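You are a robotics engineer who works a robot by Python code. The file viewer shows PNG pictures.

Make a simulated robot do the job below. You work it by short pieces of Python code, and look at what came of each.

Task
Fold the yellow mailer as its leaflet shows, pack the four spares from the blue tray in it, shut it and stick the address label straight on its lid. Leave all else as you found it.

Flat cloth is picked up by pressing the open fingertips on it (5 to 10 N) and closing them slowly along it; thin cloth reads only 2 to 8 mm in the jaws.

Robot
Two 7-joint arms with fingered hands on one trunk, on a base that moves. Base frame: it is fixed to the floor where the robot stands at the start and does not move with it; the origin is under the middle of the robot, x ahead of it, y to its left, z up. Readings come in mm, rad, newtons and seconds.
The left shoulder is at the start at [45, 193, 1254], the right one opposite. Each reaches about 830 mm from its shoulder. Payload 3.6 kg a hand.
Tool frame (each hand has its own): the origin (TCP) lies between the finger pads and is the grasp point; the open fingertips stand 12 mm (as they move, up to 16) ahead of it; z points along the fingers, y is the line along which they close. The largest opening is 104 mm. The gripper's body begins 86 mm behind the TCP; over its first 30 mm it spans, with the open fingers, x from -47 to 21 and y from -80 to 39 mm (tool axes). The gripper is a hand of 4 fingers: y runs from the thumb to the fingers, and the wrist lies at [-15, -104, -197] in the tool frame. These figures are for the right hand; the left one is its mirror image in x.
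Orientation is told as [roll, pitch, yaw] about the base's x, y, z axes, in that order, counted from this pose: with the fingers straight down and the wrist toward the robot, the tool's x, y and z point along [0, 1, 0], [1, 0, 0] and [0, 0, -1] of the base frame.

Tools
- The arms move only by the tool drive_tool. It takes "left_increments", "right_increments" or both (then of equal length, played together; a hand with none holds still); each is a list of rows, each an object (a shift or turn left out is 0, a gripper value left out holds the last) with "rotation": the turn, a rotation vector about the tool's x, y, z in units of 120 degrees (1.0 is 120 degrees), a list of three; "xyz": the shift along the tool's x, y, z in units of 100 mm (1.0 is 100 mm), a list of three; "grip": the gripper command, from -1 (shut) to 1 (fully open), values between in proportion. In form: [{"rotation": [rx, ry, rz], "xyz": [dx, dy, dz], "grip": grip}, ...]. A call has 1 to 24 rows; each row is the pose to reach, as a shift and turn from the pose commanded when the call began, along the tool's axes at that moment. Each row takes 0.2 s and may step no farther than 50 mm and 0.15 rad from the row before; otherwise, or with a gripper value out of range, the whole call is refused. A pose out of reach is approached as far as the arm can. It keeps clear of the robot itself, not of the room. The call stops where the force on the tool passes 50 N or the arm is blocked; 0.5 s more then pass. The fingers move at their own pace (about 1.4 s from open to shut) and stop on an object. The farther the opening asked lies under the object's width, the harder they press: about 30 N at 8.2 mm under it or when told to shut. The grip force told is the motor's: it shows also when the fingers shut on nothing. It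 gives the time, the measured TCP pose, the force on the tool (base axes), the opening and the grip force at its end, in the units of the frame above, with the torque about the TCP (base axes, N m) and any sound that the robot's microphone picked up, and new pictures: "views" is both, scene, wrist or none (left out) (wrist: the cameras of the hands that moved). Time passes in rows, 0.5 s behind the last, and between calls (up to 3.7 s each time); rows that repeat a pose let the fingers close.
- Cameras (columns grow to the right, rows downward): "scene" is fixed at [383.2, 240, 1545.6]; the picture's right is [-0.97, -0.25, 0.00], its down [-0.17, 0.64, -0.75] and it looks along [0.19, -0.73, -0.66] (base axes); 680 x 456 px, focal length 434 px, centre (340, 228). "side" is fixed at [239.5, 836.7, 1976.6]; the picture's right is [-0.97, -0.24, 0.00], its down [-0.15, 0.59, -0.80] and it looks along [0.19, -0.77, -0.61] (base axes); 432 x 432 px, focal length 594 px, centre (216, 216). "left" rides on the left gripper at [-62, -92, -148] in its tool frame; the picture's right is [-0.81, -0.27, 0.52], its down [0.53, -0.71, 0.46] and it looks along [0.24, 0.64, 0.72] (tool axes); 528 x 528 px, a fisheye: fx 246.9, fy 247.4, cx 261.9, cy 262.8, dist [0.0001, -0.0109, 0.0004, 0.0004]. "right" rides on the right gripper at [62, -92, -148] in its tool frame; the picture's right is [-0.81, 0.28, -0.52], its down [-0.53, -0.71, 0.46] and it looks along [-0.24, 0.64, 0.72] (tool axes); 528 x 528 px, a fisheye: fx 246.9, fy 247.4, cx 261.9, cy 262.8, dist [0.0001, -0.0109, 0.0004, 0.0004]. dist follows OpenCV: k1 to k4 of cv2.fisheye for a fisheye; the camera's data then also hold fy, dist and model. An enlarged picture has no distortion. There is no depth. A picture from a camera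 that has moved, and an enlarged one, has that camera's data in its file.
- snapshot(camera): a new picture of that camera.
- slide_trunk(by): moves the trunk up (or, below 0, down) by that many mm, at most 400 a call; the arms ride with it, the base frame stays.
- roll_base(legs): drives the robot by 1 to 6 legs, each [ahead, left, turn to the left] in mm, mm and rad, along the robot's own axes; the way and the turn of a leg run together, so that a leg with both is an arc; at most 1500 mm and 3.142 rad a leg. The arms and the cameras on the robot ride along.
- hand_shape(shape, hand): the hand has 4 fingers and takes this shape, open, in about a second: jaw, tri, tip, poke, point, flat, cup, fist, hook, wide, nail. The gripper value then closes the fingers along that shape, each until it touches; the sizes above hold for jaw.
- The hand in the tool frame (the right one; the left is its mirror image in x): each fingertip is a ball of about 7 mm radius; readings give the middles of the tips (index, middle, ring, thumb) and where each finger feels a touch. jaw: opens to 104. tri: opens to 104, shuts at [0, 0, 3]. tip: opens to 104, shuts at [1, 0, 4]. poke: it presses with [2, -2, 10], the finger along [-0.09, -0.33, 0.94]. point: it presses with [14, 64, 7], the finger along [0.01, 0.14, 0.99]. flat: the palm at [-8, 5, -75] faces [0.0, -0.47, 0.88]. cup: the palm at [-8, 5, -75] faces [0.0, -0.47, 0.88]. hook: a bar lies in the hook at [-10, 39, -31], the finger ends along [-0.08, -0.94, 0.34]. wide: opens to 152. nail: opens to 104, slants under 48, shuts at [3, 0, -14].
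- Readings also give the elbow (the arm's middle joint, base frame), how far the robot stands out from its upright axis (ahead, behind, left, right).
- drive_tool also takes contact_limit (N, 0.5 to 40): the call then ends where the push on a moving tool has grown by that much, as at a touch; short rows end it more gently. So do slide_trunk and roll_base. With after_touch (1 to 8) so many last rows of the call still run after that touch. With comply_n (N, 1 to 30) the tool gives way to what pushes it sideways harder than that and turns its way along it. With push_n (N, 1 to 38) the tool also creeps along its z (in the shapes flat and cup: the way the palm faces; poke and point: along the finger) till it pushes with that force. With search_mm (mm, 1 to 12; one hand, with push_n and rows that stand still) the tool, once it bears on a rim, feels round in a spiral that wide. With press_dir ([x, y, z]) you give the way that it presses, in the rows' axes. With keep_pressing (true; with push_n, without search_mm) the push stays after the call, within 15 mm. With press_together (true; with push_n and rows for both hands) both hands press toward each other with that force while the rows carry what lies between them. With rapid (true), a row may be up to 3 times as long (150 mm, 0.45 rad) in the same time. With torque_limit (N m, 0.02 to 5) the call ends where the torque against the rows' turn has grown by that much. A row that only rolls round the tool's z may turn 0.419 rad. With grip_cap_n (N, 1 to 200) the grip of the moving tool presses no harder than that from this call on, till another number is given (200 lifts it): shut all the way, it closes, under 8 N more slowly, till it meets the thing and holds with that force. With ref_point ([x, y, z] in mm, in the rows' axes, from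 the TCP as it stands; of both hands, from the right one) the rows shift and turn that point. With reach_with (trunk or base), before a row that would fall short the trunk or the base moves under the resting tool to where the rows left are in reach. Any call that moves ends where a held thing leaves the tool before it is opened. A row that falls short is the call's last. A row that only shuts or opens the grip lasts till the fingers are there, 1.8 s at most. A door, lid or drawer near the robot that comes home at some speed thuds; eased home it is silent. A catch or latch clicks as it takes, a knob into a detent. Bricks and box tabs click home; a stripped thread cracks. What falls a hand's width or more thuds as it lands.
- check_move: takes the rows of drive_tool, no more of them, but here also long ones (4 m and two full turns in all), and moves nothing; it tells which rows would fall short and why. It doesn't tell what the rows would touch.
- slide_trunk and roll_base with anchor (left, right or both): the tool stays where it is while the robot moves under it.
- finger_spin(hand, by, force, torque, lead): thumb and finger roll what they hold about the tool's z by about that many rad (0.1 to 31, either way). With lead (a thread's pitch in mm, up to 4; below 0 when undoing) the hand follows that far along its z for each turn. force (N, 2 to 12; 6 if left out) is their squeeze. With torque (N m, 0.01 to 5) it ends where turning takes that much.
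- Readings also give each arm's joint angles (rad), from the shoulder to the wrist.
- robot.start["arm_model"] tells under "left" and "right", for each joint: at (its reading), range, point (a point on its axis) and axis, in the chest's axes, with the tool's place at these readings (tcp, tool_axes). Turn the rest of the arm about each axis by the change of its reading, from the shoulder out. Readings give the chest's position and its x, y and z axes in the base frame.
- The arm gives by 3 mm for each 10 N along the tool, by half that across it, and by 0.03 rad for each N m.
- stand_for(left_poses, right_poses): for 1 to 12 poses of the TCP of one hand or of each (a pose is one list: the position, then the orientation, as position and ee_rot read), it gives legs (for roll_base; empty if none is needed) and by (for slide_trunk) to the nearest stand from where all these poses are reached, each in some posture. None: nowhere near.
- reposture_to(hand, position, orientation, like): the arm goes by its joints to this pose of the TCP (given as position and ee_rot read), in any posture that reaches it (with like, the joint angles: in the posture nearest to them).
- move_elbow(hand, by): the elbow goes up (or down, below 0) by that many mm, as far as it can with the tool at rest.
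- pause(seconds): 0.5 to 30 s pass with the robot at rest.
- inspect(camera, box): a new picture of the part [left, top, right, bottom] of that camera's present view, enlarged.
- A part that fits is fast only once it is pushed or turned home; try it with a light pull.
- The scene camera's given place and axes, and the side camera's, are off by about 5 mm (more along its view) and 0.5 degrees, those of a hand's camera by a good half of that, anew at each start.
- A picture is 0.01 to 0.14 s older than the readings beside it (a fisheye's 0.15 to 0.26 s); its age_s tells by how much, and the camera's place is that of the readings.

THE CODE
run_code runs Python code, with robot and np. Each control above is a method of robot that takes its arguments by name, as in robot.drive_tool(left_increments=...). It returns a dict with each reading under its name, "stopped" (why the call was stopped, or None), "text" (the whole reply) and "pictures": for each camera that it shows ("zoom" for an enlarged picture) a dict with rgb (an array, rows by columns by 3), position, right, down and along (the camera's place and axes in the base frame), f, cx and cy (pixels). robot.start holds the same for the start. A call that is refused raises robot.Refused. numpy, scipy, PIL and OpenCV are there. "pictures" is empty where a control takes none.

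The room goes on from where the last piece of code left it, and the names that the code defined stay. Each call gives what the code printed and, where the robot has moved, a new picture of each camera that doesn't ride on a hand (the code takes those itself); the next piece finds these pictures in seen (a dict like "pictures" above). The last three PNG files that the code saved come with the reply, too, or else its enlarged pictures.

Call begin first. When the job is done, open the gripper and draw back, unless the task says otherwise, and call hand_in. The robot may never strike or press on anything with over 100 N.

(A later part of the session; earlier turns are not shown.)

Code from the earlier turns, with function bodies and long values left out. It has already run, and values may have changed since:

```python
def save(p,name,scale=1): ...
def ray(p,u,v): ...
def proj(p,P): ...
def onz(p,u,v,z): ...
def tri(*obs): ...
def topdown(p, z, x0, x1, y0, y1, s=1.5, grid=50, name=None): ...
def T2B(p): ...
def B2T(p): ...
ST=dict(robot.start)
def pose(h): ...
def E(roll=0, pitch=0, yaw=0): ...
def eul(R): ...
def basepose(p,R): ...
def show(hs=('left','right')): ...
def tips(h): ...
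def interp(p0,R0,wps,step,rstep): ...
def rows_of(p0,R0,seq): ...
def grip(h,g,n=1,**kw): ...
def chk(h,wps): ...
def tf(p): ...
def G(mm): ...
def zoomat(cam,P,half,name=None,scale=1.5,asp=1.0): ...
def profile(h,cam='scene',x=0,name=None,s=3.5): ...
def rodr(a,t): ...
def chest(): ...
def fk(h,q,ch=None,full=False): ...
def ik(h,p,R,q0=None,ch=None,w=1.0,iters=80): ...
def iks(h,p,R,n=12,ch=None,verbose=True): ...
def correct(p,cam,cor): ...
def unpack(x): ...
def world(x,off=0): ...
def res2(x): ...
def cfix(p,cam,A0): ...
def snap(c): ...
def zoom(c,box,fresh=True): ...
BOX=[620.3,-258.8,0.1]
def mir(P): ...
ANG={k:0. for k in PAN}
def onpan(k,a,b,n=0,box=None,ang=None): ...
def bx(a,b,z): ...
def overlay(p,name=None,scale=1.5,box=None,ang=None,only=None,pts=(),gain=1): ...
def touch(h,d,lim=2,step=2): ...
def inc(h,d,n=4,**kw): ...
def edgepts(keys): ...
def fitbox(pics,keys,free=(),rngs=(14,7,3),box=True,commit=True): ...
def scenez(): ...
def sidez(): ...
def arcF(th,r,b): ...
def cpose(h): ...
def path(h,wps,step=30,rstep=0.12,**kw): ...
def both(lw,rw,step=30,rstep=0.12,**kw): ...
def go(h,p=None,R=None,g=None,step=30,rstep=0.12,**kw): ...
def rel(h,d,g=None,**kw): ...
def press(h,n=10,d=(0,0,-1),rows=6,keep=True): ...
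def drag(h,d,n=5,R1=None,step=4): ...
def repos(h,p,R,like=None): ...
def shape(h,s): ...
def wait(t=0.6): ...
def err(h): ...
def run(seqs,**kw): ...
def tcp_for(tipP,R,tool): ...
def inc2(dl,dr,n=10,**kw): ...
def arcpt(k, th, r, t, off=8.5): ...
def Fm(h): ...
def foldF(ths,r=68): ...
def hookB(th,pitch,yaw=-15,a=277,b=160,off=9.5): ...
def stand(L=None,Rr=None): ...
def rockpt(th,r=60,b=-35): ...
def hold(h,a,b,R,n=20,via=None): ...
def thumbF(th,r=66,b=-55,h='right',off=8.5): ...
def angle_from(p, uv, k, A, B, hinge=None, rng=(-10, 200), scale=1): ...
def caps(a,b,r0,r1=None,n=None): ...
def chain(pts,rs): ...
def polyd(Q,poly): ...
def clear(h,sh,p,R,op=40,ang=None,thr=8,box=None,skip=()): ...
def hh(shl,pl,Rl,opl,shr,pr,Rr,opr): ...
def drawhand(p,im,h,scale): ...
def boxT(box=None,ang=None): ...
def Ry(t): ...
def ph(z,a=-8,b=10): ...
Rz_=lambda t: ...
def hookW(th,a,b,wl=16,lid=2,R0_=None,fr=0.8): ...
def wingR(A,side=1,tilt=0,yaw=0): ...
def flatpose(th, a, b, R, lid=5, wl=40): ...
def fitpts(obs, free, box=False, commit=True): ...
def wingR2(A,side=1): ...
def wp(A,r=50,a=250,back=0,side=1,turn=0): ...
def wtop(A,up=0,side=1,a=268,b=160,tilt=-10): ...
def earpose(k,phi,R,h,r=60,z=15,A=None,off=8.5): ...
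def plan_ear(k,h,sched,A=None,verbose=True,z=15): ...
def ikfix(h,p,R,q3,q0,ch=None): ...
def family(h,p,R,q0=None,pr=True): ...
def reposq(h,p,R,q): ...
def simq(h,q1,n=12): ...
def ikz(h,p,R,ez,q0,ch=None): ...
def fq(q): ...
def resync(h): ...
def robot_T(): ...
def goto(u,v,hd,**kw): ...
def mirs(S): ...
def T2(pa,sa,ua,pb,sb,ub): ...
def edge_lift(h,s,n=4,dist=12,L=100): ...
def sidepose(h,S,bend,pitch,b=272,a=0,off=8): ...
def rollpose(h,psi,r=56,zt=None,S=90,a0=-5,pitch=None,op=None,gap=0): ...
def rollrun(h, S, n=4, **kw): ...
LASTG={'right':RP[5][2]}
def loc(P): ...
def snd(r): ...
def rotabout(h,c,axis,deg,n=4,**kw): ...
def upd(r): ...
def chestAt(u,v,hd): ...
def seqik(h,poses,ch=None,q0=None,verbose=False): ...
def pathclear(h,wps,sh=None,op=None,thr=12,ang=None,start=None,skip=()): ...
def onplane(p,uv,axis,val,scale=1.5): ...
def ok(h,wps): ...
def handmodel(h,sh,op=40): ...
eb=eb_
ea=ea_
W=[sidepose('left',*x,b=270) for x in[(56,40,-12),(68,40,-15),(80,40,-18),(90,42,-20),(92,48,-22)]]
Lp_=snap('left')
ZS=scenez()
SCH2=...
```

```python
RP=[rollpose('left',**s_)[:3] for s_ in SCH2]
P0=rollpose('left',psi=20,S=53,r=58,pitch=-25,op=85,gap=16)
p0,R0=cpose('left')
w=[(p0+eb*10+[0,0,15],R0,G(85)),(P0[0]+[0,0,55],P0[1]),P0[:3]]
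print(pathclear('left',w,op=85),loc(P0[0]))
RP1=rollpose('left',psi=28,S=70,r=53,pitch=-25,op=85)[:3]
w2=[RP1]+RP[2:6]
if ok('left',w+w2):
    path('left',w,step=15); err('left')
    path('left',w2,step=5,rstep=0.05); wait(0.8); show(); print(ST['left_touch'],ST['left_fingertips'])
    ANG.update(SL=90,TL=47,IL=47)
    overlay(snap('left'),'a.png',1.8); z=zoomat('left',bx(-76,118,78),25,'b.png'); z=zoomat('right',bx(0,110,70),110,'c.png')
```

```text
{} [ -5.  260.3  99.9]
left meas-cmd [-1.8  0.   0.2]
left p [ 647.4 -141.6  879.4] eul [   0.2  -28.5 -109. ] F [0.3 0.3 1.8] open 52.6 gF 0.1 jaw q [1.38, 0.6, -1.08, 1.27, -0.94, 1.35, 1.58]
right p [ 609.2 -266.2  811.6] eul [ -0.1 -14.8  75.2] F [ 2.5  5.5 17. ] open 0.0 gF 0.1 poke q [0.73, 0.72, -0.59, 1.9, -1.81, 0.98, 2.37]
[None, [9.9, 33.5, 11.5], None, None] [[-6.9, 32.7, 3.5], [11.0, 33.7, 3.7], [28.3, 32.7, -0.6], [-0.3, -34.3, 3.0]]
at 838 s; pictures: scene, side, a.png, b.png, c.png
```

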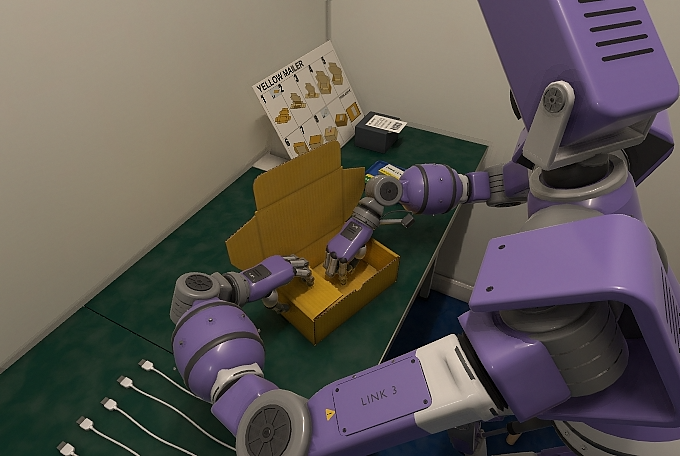

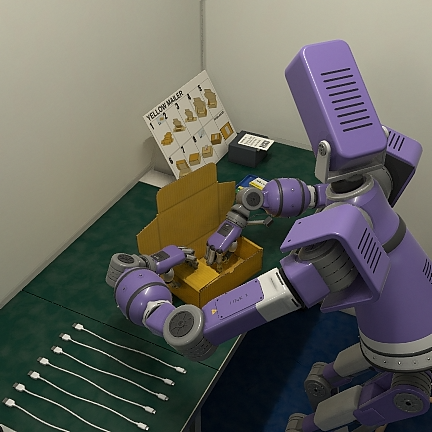

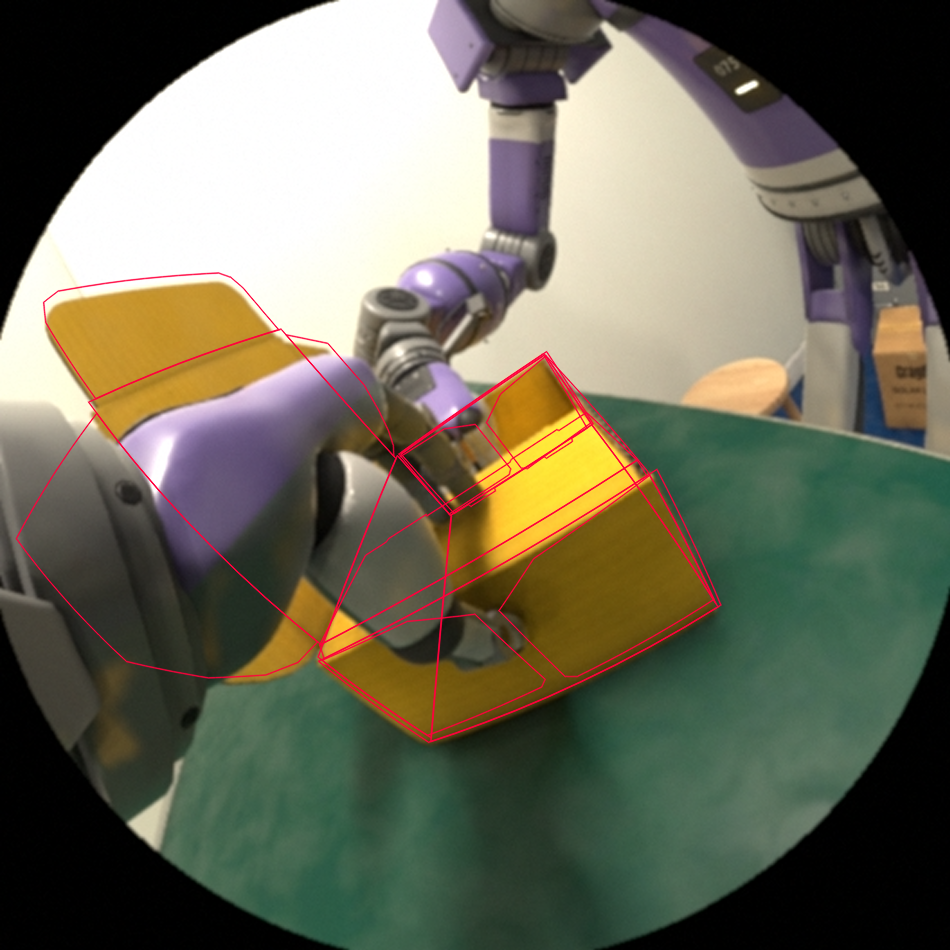

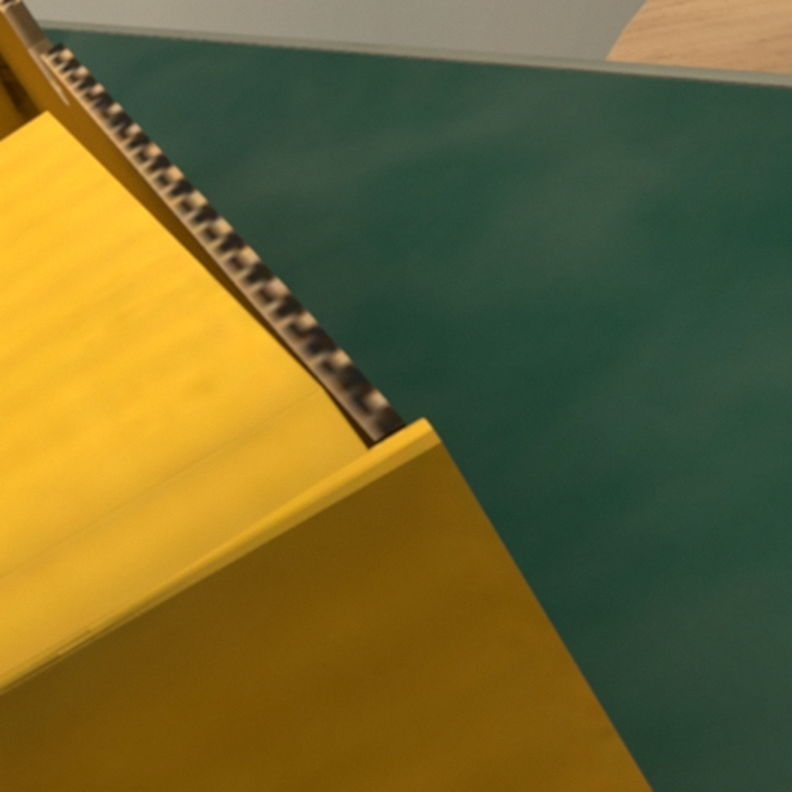

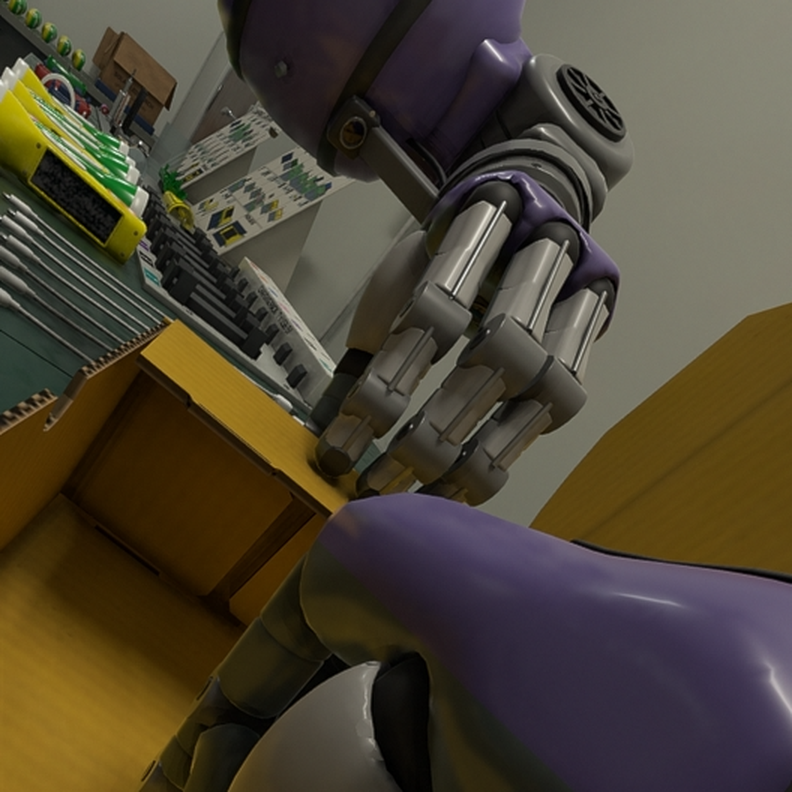

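```python
LASTG['left']=RP[5][2]
r=rollrun('left',SCH2[6:10],grip_cap_n=8); wait(0.8); show(); print(ST['left_touch'],ST['left_fingertips'])
ANG.update(SL=90,TL=77,IL=77)
ZL=zoomat('left',bx(-76,118,78),14,'b.png'); z=zoomat('right',bx(-30,110,30),70,'c.png')
```

```text
left p [ 649.1 -138.1  837.7] eul [  -0.1   -6.  -108.7] F [ 0.5 -0.4  2.4] open 33.1 gF 2.5 jaw q [1.48, 0.6, -1.27, 1.43, -1.28, 1.23, 1.83]
right p [ 609.2 -266.2  811.6] eul [ -0.1 -14.8  75.2] F [ 1.6  5.1 17.4] open 0.0 gF 0.1 poke q [0.73, 0.72, -0.59, 1.9, -1.81, 0.98, 2.37]
[[-6.0, 16.5, 6.6], [11.0, 16.4, 4.5], None, [0.1, -15.7, 2.8]] [[-6.2, 21.5, 3.4], [11.2, 23.3, 2.8], [28.0, 24.4, -0.7], [-0.4, -22.0, 2.1]]
at 843 s; pictures: scene, side, b.png, c.png
```

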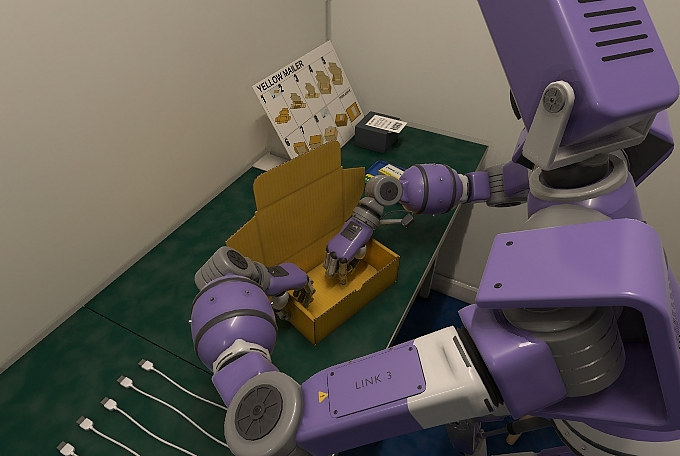

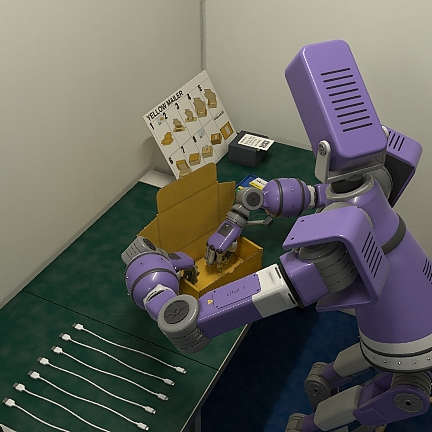

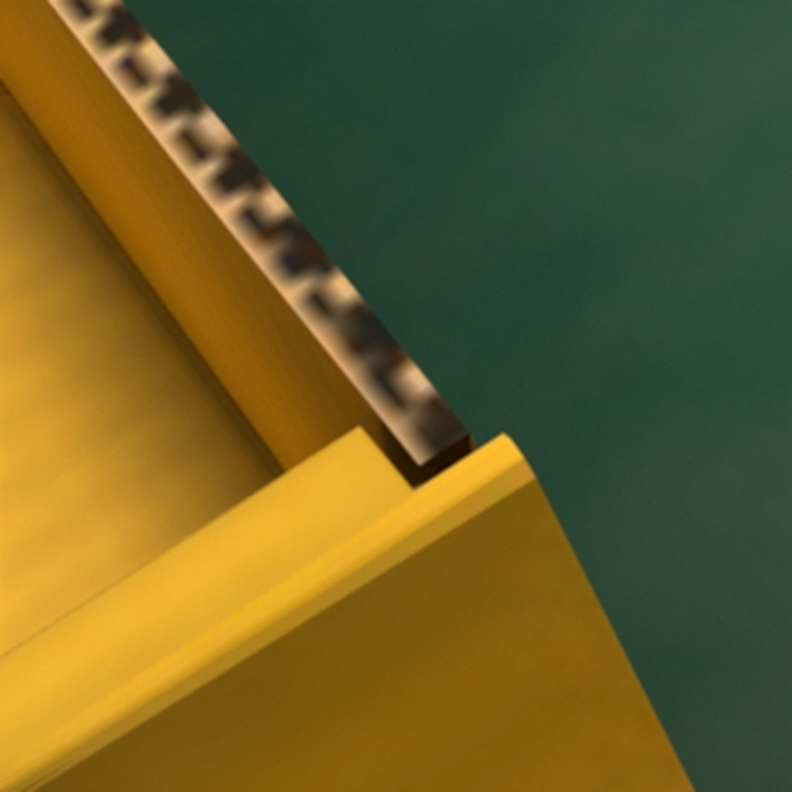

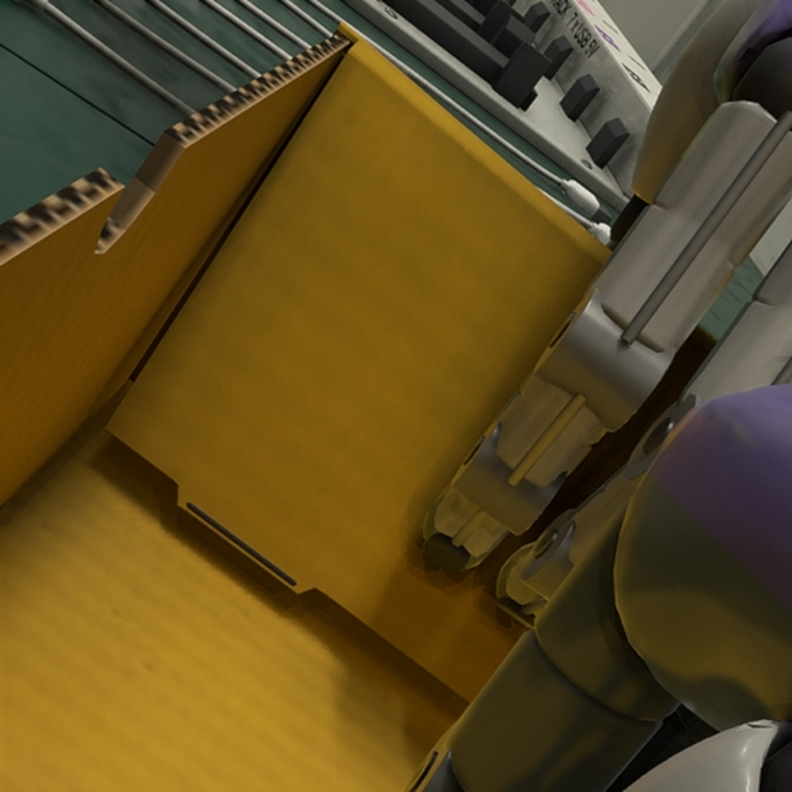

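```python
r=rollrun('left',SCH2[10:],n=5,grip_cap_n=8); show('left'); print(ST['left_touch'],ST['left_fingertips'])
p,R=cpose('left')
r=run({'left':[(p+eb*0.7,R,G(6))]*2+[(p+eb*1.0,R,-1)]*4},grip_cap_n=8); show(); print(ST['left_touch'],ST['left_fingertips'])
ANG.update(SL=90,TL=90,IL=90)
ZL=zoomat('left',bx(-76,118,78),14,'b.png'); z=zoomat('right',bx(-42,117,5),25,'c.png')
```

```text
left p [ 649.6 -133.9  832.5] eul [   0.2    1.5 -108.9] F [-3.7 -4.3 13.2] open 29.4 gF 8.4 jaw q [1.53, 0.59, -1.33, 1.48, -1.4, 1.22, 1.93]
[[-4.7, 16.3, 4.4], [12.1, 15.3, 4.8], None, [0.2, -11.2, 2.7]] [[-5.2, 20.1, 3.4], [11.4, 19.9, 1.5], [28.0, 24.4, -0.7], [0.2, -17.8, 1.9]]
left p [ 649.7 -133.6  832.8] eul [   0.2    1.4 -109. ] F [-3.5 -6.  12.4] open 28.4 gF 8.6 jaw q [1.53, 0.59, -1.32, 1.48, -1.4, 1.22, 1.93]
right p [ 606.6 -268.2  812.1] eul [  0.  -14.6  75.2] F [-3.2  0.1 19.9] open 0.0 gF 0.0 poke q [0.73, 0.72, -0.59, 1.9, -1.81, 0.98, 2.37]
[[-5.3, 16.7, 4.4], [11.7, 15.3, 5.6], None, [0.1, -10.5, 2.6]] [[-6.2, 20.2, 3.2], [11.0, 19.9, 3.0], [28.0, 24.4, -0.7], [0.2, -17.8, 1.9]]
at 847 s; pictures: scene, side, b.png, c.png
```

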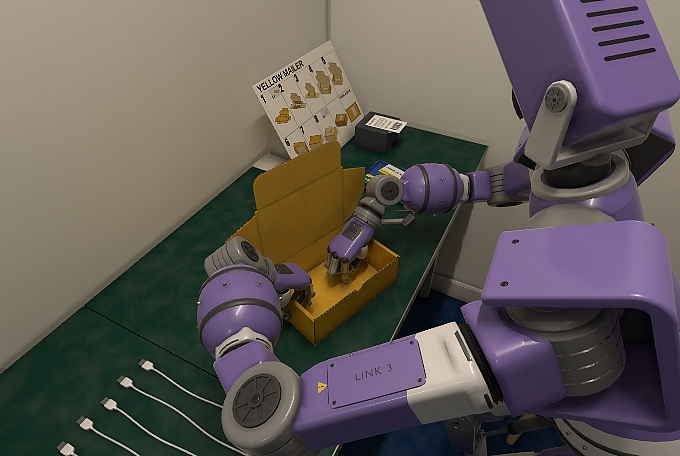

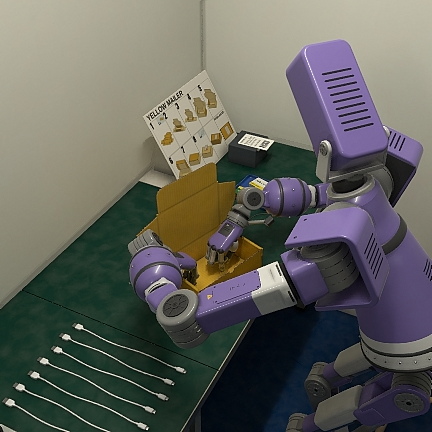

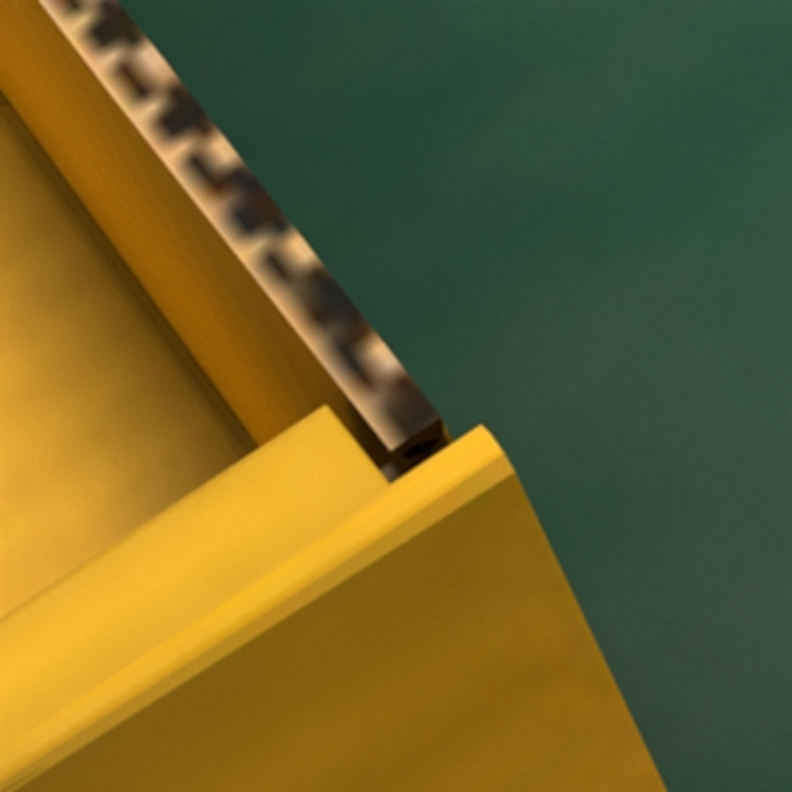

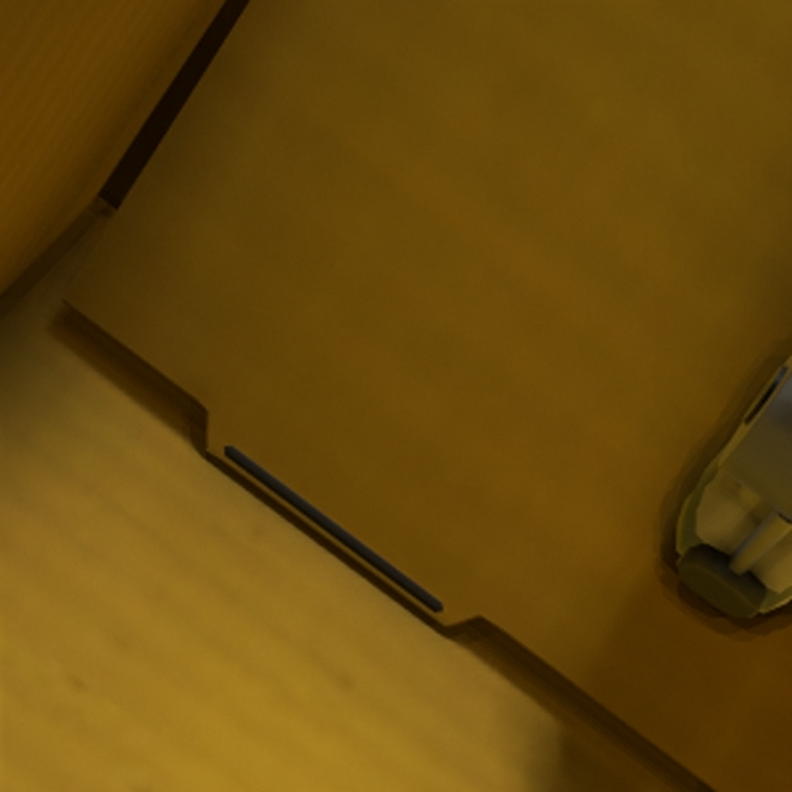

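```python
rel('left',[0,0,5],step=1.5); show('left')
for cap in (12,16,22):
    r=grip('left',-1,n=4,grip_cap_n=cap); show('left'); print(ST['left_fingertips'])
    if 'click' in r['text'] or ST['left_opening']<13: break
ZL=zoomat('left',bx(-76,118,78),14,'b.png'); z=zoomat('right',bx(-42,117,5),25,'c.png')
```

```text
left p [ 649.6 -131.4  835.3] eul [   0.1    1.7 -109. ] F [-1.1 -6.8  3.9] open 27.1 gF 8.2 jaw q [1.53, 0.59, -1.32, 1.48, -1.4, 1.23, 1.94]
left p [ 649.5 -131.2  835.2] eul [   0.1    1.7 -109. ] F [-1.5 -8.   4.3] open 26.3 gF 11.5 jaw q [1.53, 0.59, -1.33, 1.48, -1.4, 1.23, 1.94]
[[-6.2, 19.4, 3.5], [11.6, 19.6, 3.5], [28.7, 20.4, 0.2], [0.2, -14.6, 1.4]]
left p [ 649.5 -131.4  835.1] eul [   0.2    1.7 -109.1] F [-2.8 -8.2  4. ] open 26.0 gF 16.2 jaw q [1.53, 0.59, -1.33, 1.48, -1.4, 1.23, 1.94]
[[-6.6, 18.4, 3.6], [11.6, 19.6, 3.5], [27.8, 19.7, 0.1], [0.2, -14.6, 1.4]]
left p [ 649.9 -130.6  833.7] eul [   0.1    1.7 -109.1] F [-1.8 -4.8  4.1] open 24.0 gF 22.3 jaw q [1.53, 0.59, -1.33, 1.48, -1.4, 1.23, 1.93]
[[-4.4, 17.5, 2.3], [12.3, 18.0, 1.9], [28.3, 18.8, -0.4], [-0.2, -14.4, 2.2]]
at 853 s; pictures: scene, side, b.png, c.png
```

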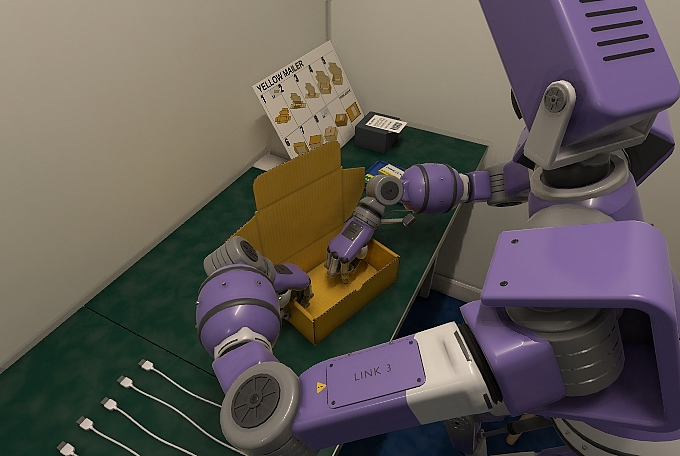

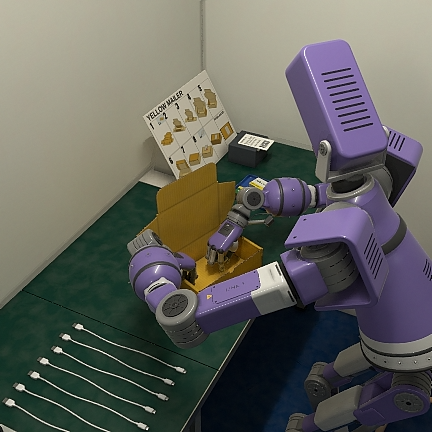

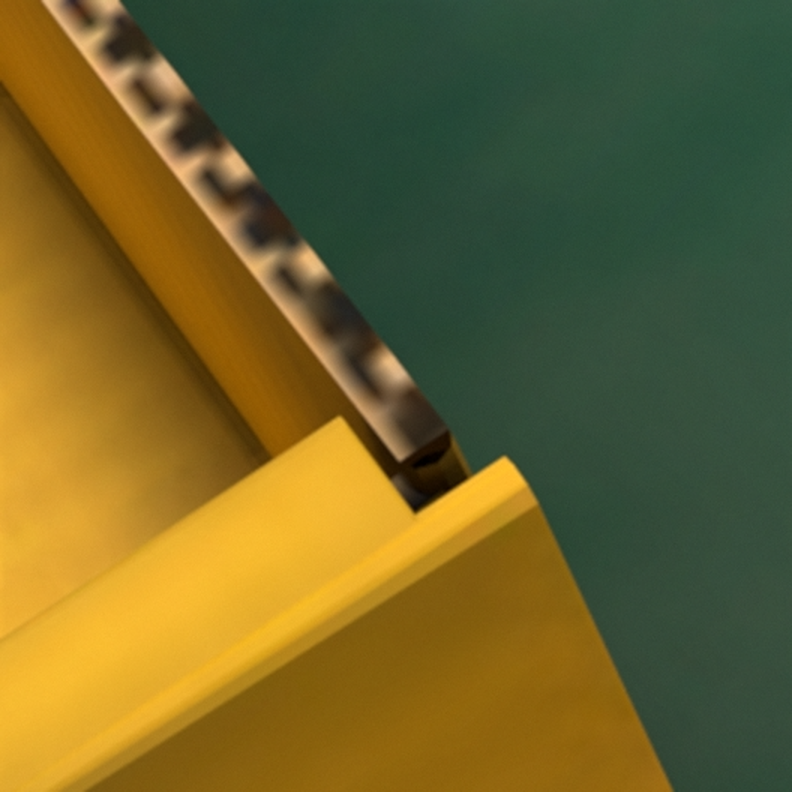

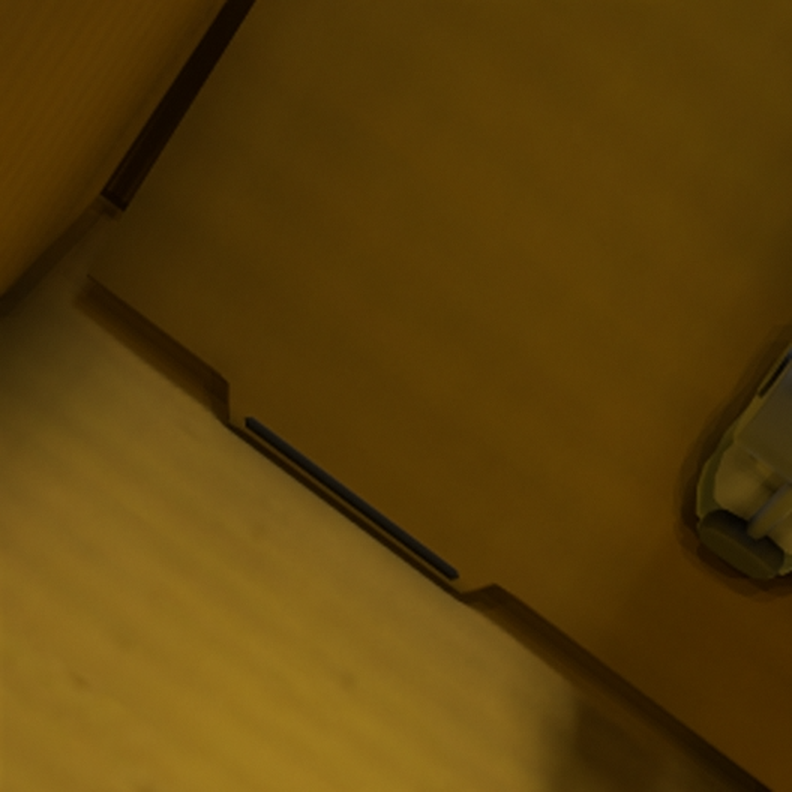

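```python
p,R=cpose('left')
go('left',p+[0,0,2]-eb*1.0,E(0,-4,-90+BOX[2]),step=1,rstep=0.02); show('left')
if ST['left_opening']>13:
    r=grip('left',-1,n=4,grip_cap_n=32); show('left'); print(ST['left_fingertips'])
ZL=zoomat('left',bx(-76,118,78),14,'b.png'); z=zoomat('right',bx(-42,117,5),25,'c.png')
```

```text
left p [ 650.5 -128.1  834.9] eul [   0.1   -3.8 -109. ] F [ 0.7 -1.9  0.6] open 18.2 gF 22.1 jaw q [1.49, 0.61, -1.28, 1.43, -1.31, 1.24, 1.83]
left p [ 653.2 -126.3  834.2] eul [   0.3   -3.7 -108.7] F [3.7 0.9 0.1] open 11.7 gF 29.9 jaw q [1.49, 0.61, -1.28, 1.42, -1.31, 1.23, 1.83]
[[-9.7, 9.7, 1.4], [11.6, 11.2, 2.3], [27.4, 12.2, -0.5], [-1.6, -8.2, 1.6]]
at 855 s; pictures: scene, side, b.png, c.png
```

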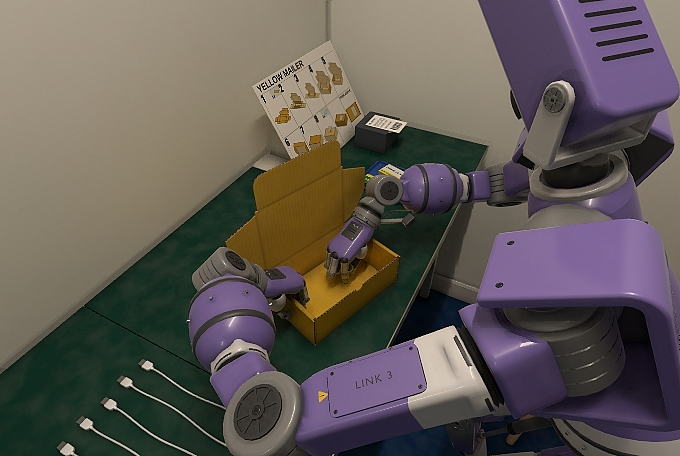

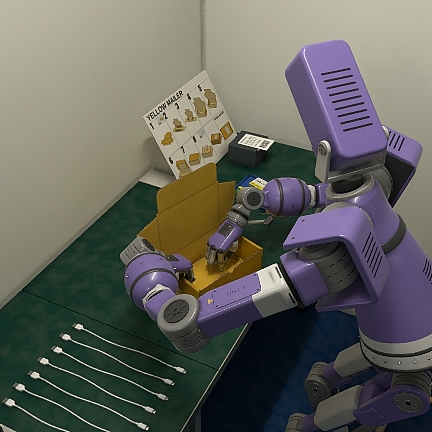

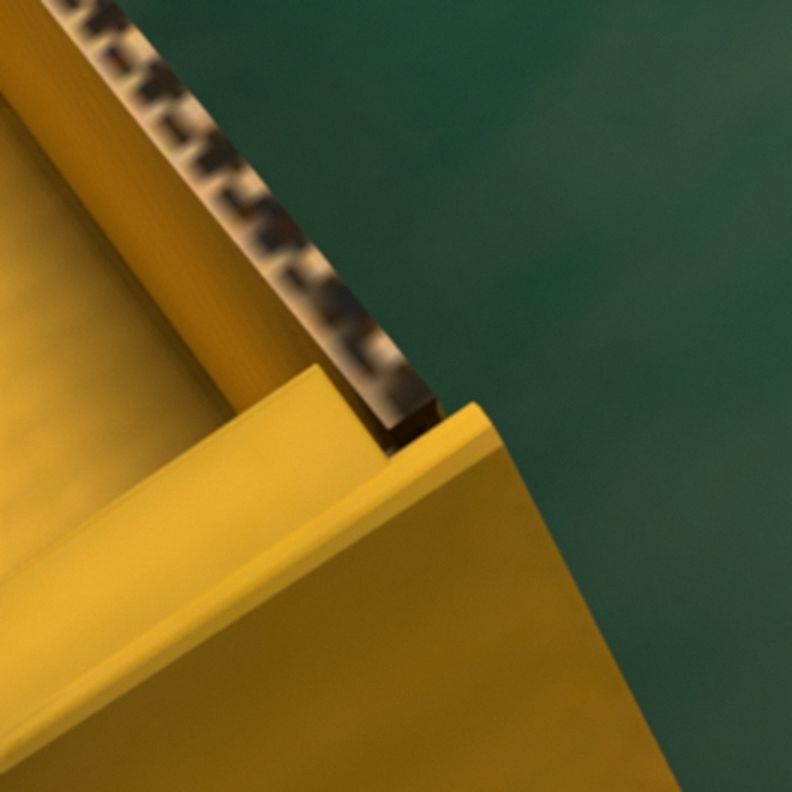

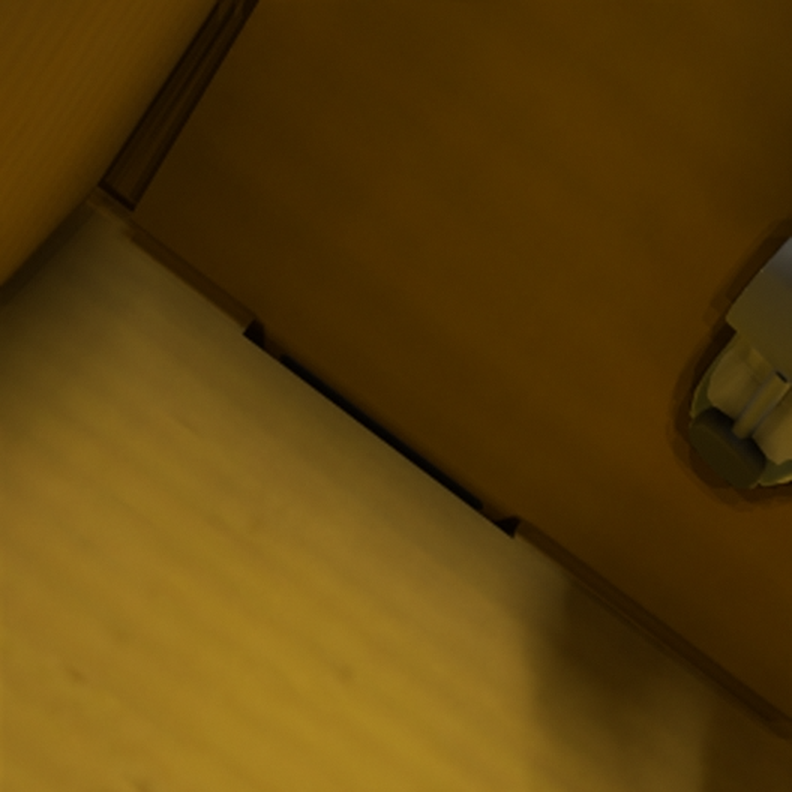

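```python
p,R=cpose('left')
r=go('left',p+[0,0,-3]+eb*0.5,E(0,3,-90+BOX[2]),step=0.7,rstep=0.02); show('left')
r=grip('left',-1,n=4,grip_cap_n=32); show('left'); print(ST['left_fingertips'])
z=zoomat('right',bx(-42,117,5),25,'c.png')
```

```text
left p [ 651.3 -128.   835.1] eul [   0.2    2.8 -108.8] F [-1.   2.5  6.2] open 10.1 gF 30.0 jaw q [1.53, 0.6, -1.33, 1.48, -1.41, 1.23, 1.94]
left p [ 651.1 -128.2  834.9] eul [   0.2    2.9 -108.9] F [-1.1  1.6  5.9] open 11.2 gF 29.9 jaw q [1.54, 0.6, -1.33, 1.48, -1.42, 1.23, 1.94]
[[-2.6, 8.8, 1.4], [10.0, 8.9, 1.1], [26.9, 8.9, -0.3], [0.7, -8.9, 2.7]]
at 858 s; pictures: scene, side, c.png
```

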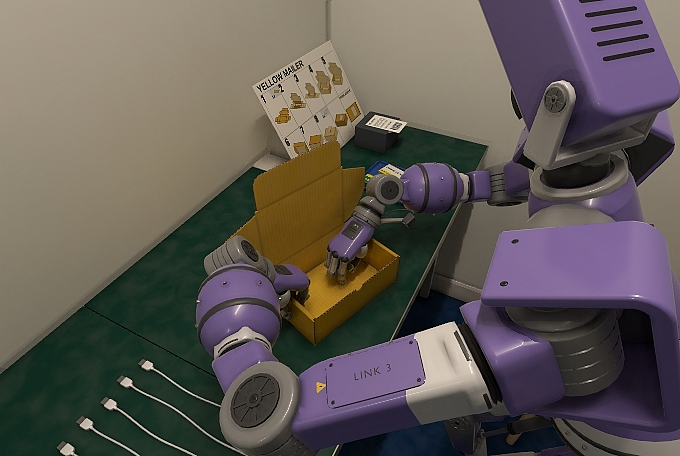

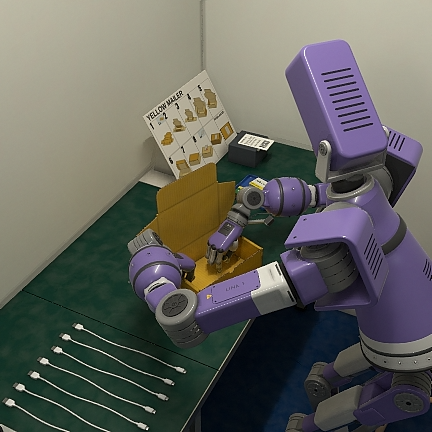

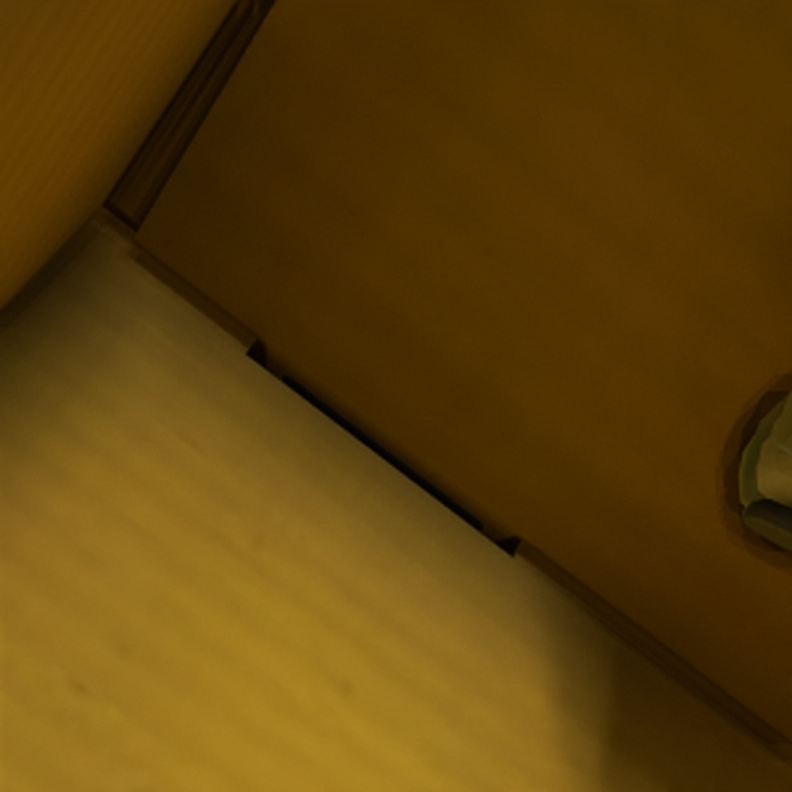

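```python
grip('left',G(18),n=2); resync('left'); show('left')
z=zoomat('right',bx(-42,117,5),25,'a.png',scale=1.2)
go('left',bx(-5,119,17),E(0,0,-90+BOX[2]),step=3,rstep=0.03); show('left')
r=grip('left',-1,n=4,grip_cap_n=14); show('left'); print([loc(t) for t in tips('left')])
z=zoomat('right',bx(-42,117,5),25,'b.png',scale=1.2)
```

```text
SOUND: heard: click, click, click, click
left p [ 652.  -126.7  832.1] eul [   0.2    2.9 -108.9] F [-0.8 -0.6 -0.1] open 17.8 gF 0.1 jaw q [1.54, 0.6, -1.33, 1.49, -1.42, 1.23, 1.94]
left p [ 652.  -129.5  819.1] eul [  -0.2   -0.1 -109. ] F [ 0.1 -0.4 -0.1] open 16.9 gF 0.0 jaw q [1.5, 0.58, -1.32, 1.42, -1.38, 1.22, 1.87]
left p [ 652.1 -130.8  818.6] eul [  -0.1   -0.1 -109.3] F [-0.5 -2.8 -0.1] open 6.1 gF 13.9 jaw q [1.5, 0.58, -1.32, 1.42, -1.38, 1.22, 1.87]
[array([-11. , 110.7,  12.3]), array([  6.4, 109.9,  13. ]), array([ 22.9, 111.2,  15. ]), array([ -4.1, 129.3,  14.1])]
at 863 s; pictures: scene, side, a.png, b.png
```

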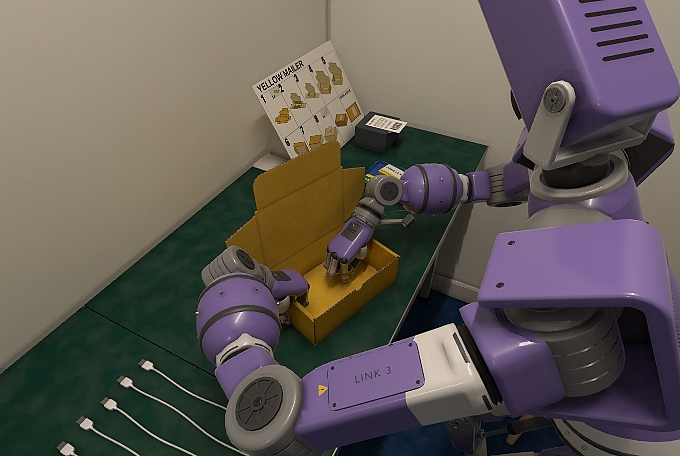

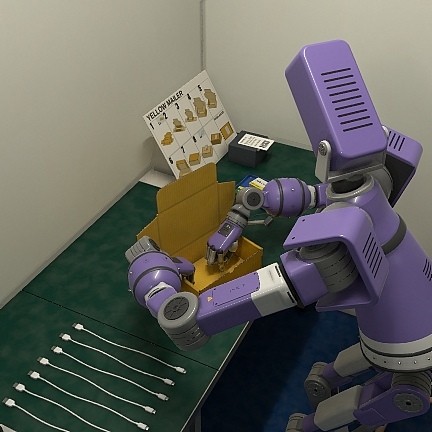

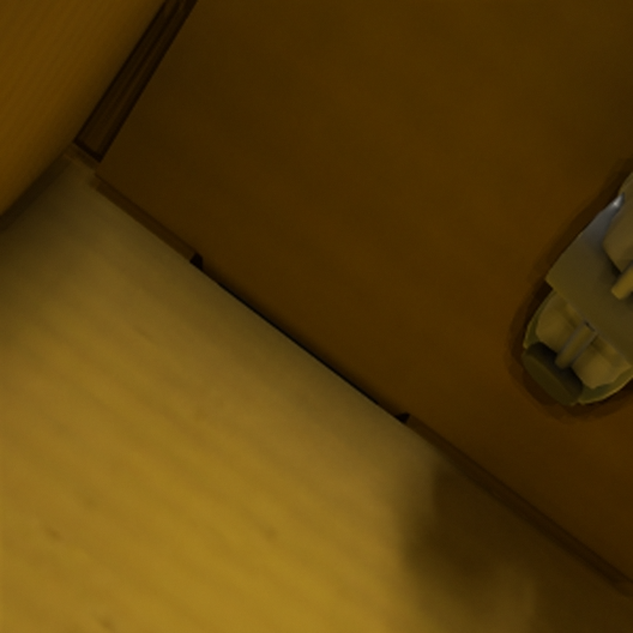

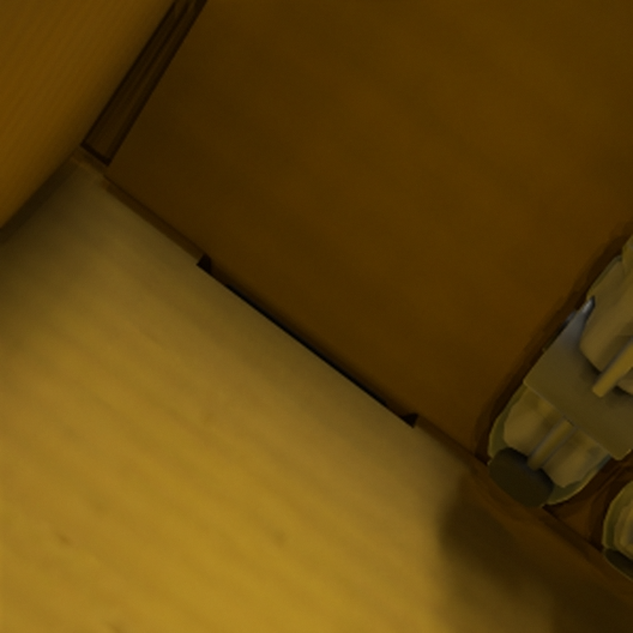

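```python
wait(4)
grip('left',G(36),n=2); resync('left'); wait(2)
z=zoomat('right',bx(-42,117,5),25,'a.png',scale=1.2)
ZL=zoomat('left',bx(-76,118,78),14,'b.png',scale=1.2)
rel('left',[0,0,105]-ea*10,step=15); show()
pics=[scenez(),snap('left'),snap('right'),sidez()]
fitbox(pics,['base','SL','SR','lid','tuck','F','wL','wR'],free=('B','F','SL','SR'),rngs=(5,3),commit=True)
overlay(pics[0],'s1.png')
```

```text
left p [ 642.1 -126.9  922.9] eul [  -0.3   -0.1 -109. ] F [ 0.1 -0.3  0.7] open 37.3 gF 0.1 jaw q [1.64, 0.67, -1.25, 1.62, -1.3, 1.34, 2.06]
right p [ 607.6 -269.9  812.9] eul [ -0.1 -14.4  75.3] F [-3.9 -6.  20. ] open 0.0 gF 0.0 poke q [0.73, 0.72, -0.58, 1.9, -1.8, 0.98, 2.37]
fit [ 617.3 -242.5  -18.7   88.    91.5   88.3   89. ] n [21, 75, 41, 34] rms 0.72
at 874 s; pictures: scene, side, a.png, b.png, s1.png
```

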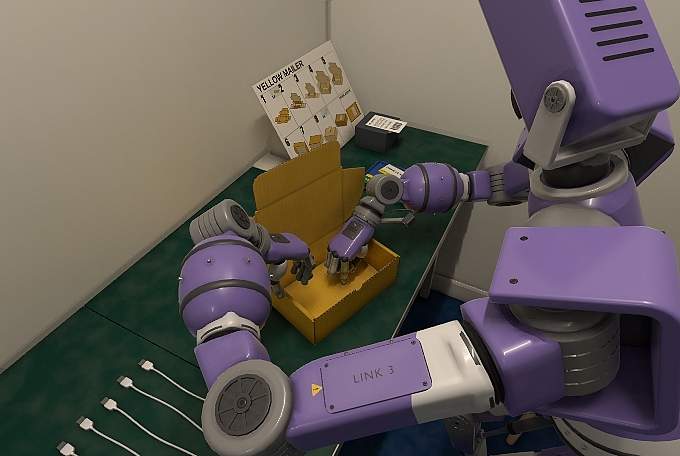

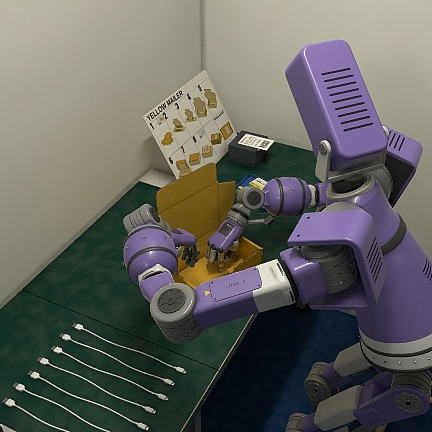

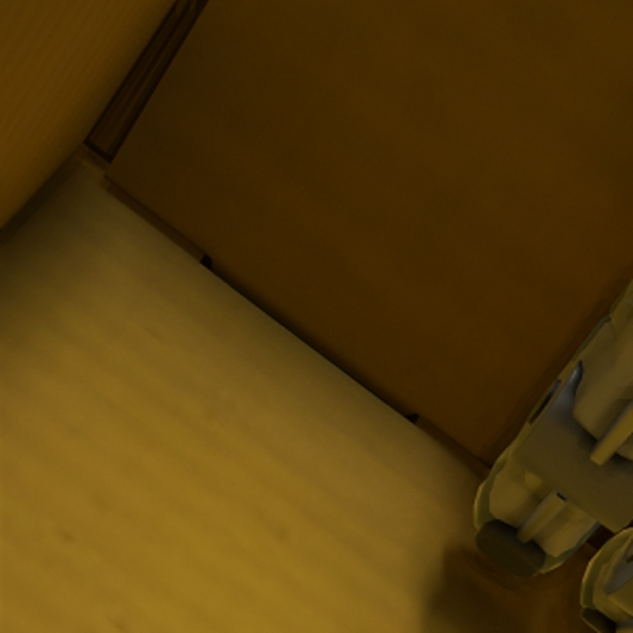

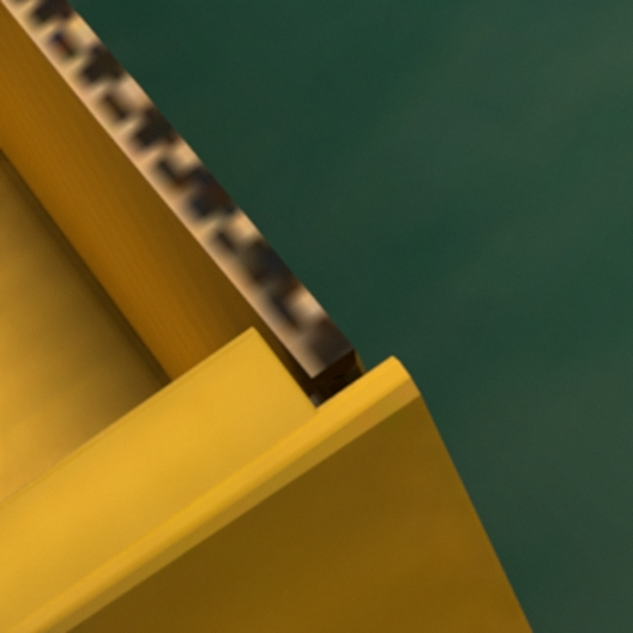

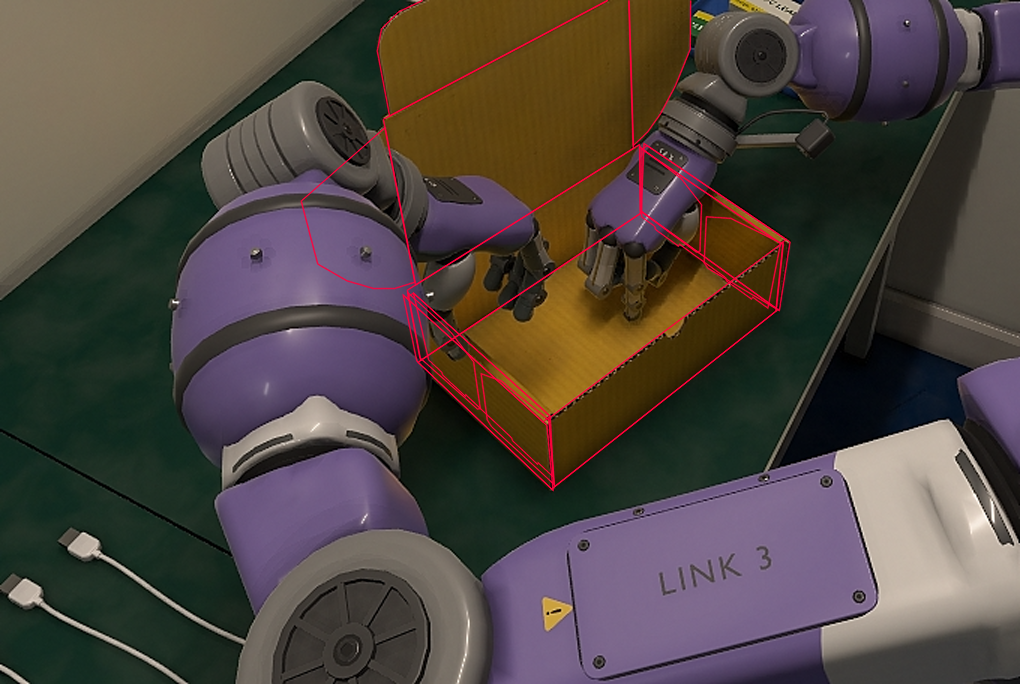

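```python
z=zoom('scene',[250,35,370,165]); save(z,'a.png',1.6)
z=zoom('scene',[318,88,368,138]); save(z,'b.png',1.6)
z=zoom('side',[150,70,240,160]); save(z,'c.png',1.8)
```

```text
at 874 s; pictures: a.png, b.png, c.png
```

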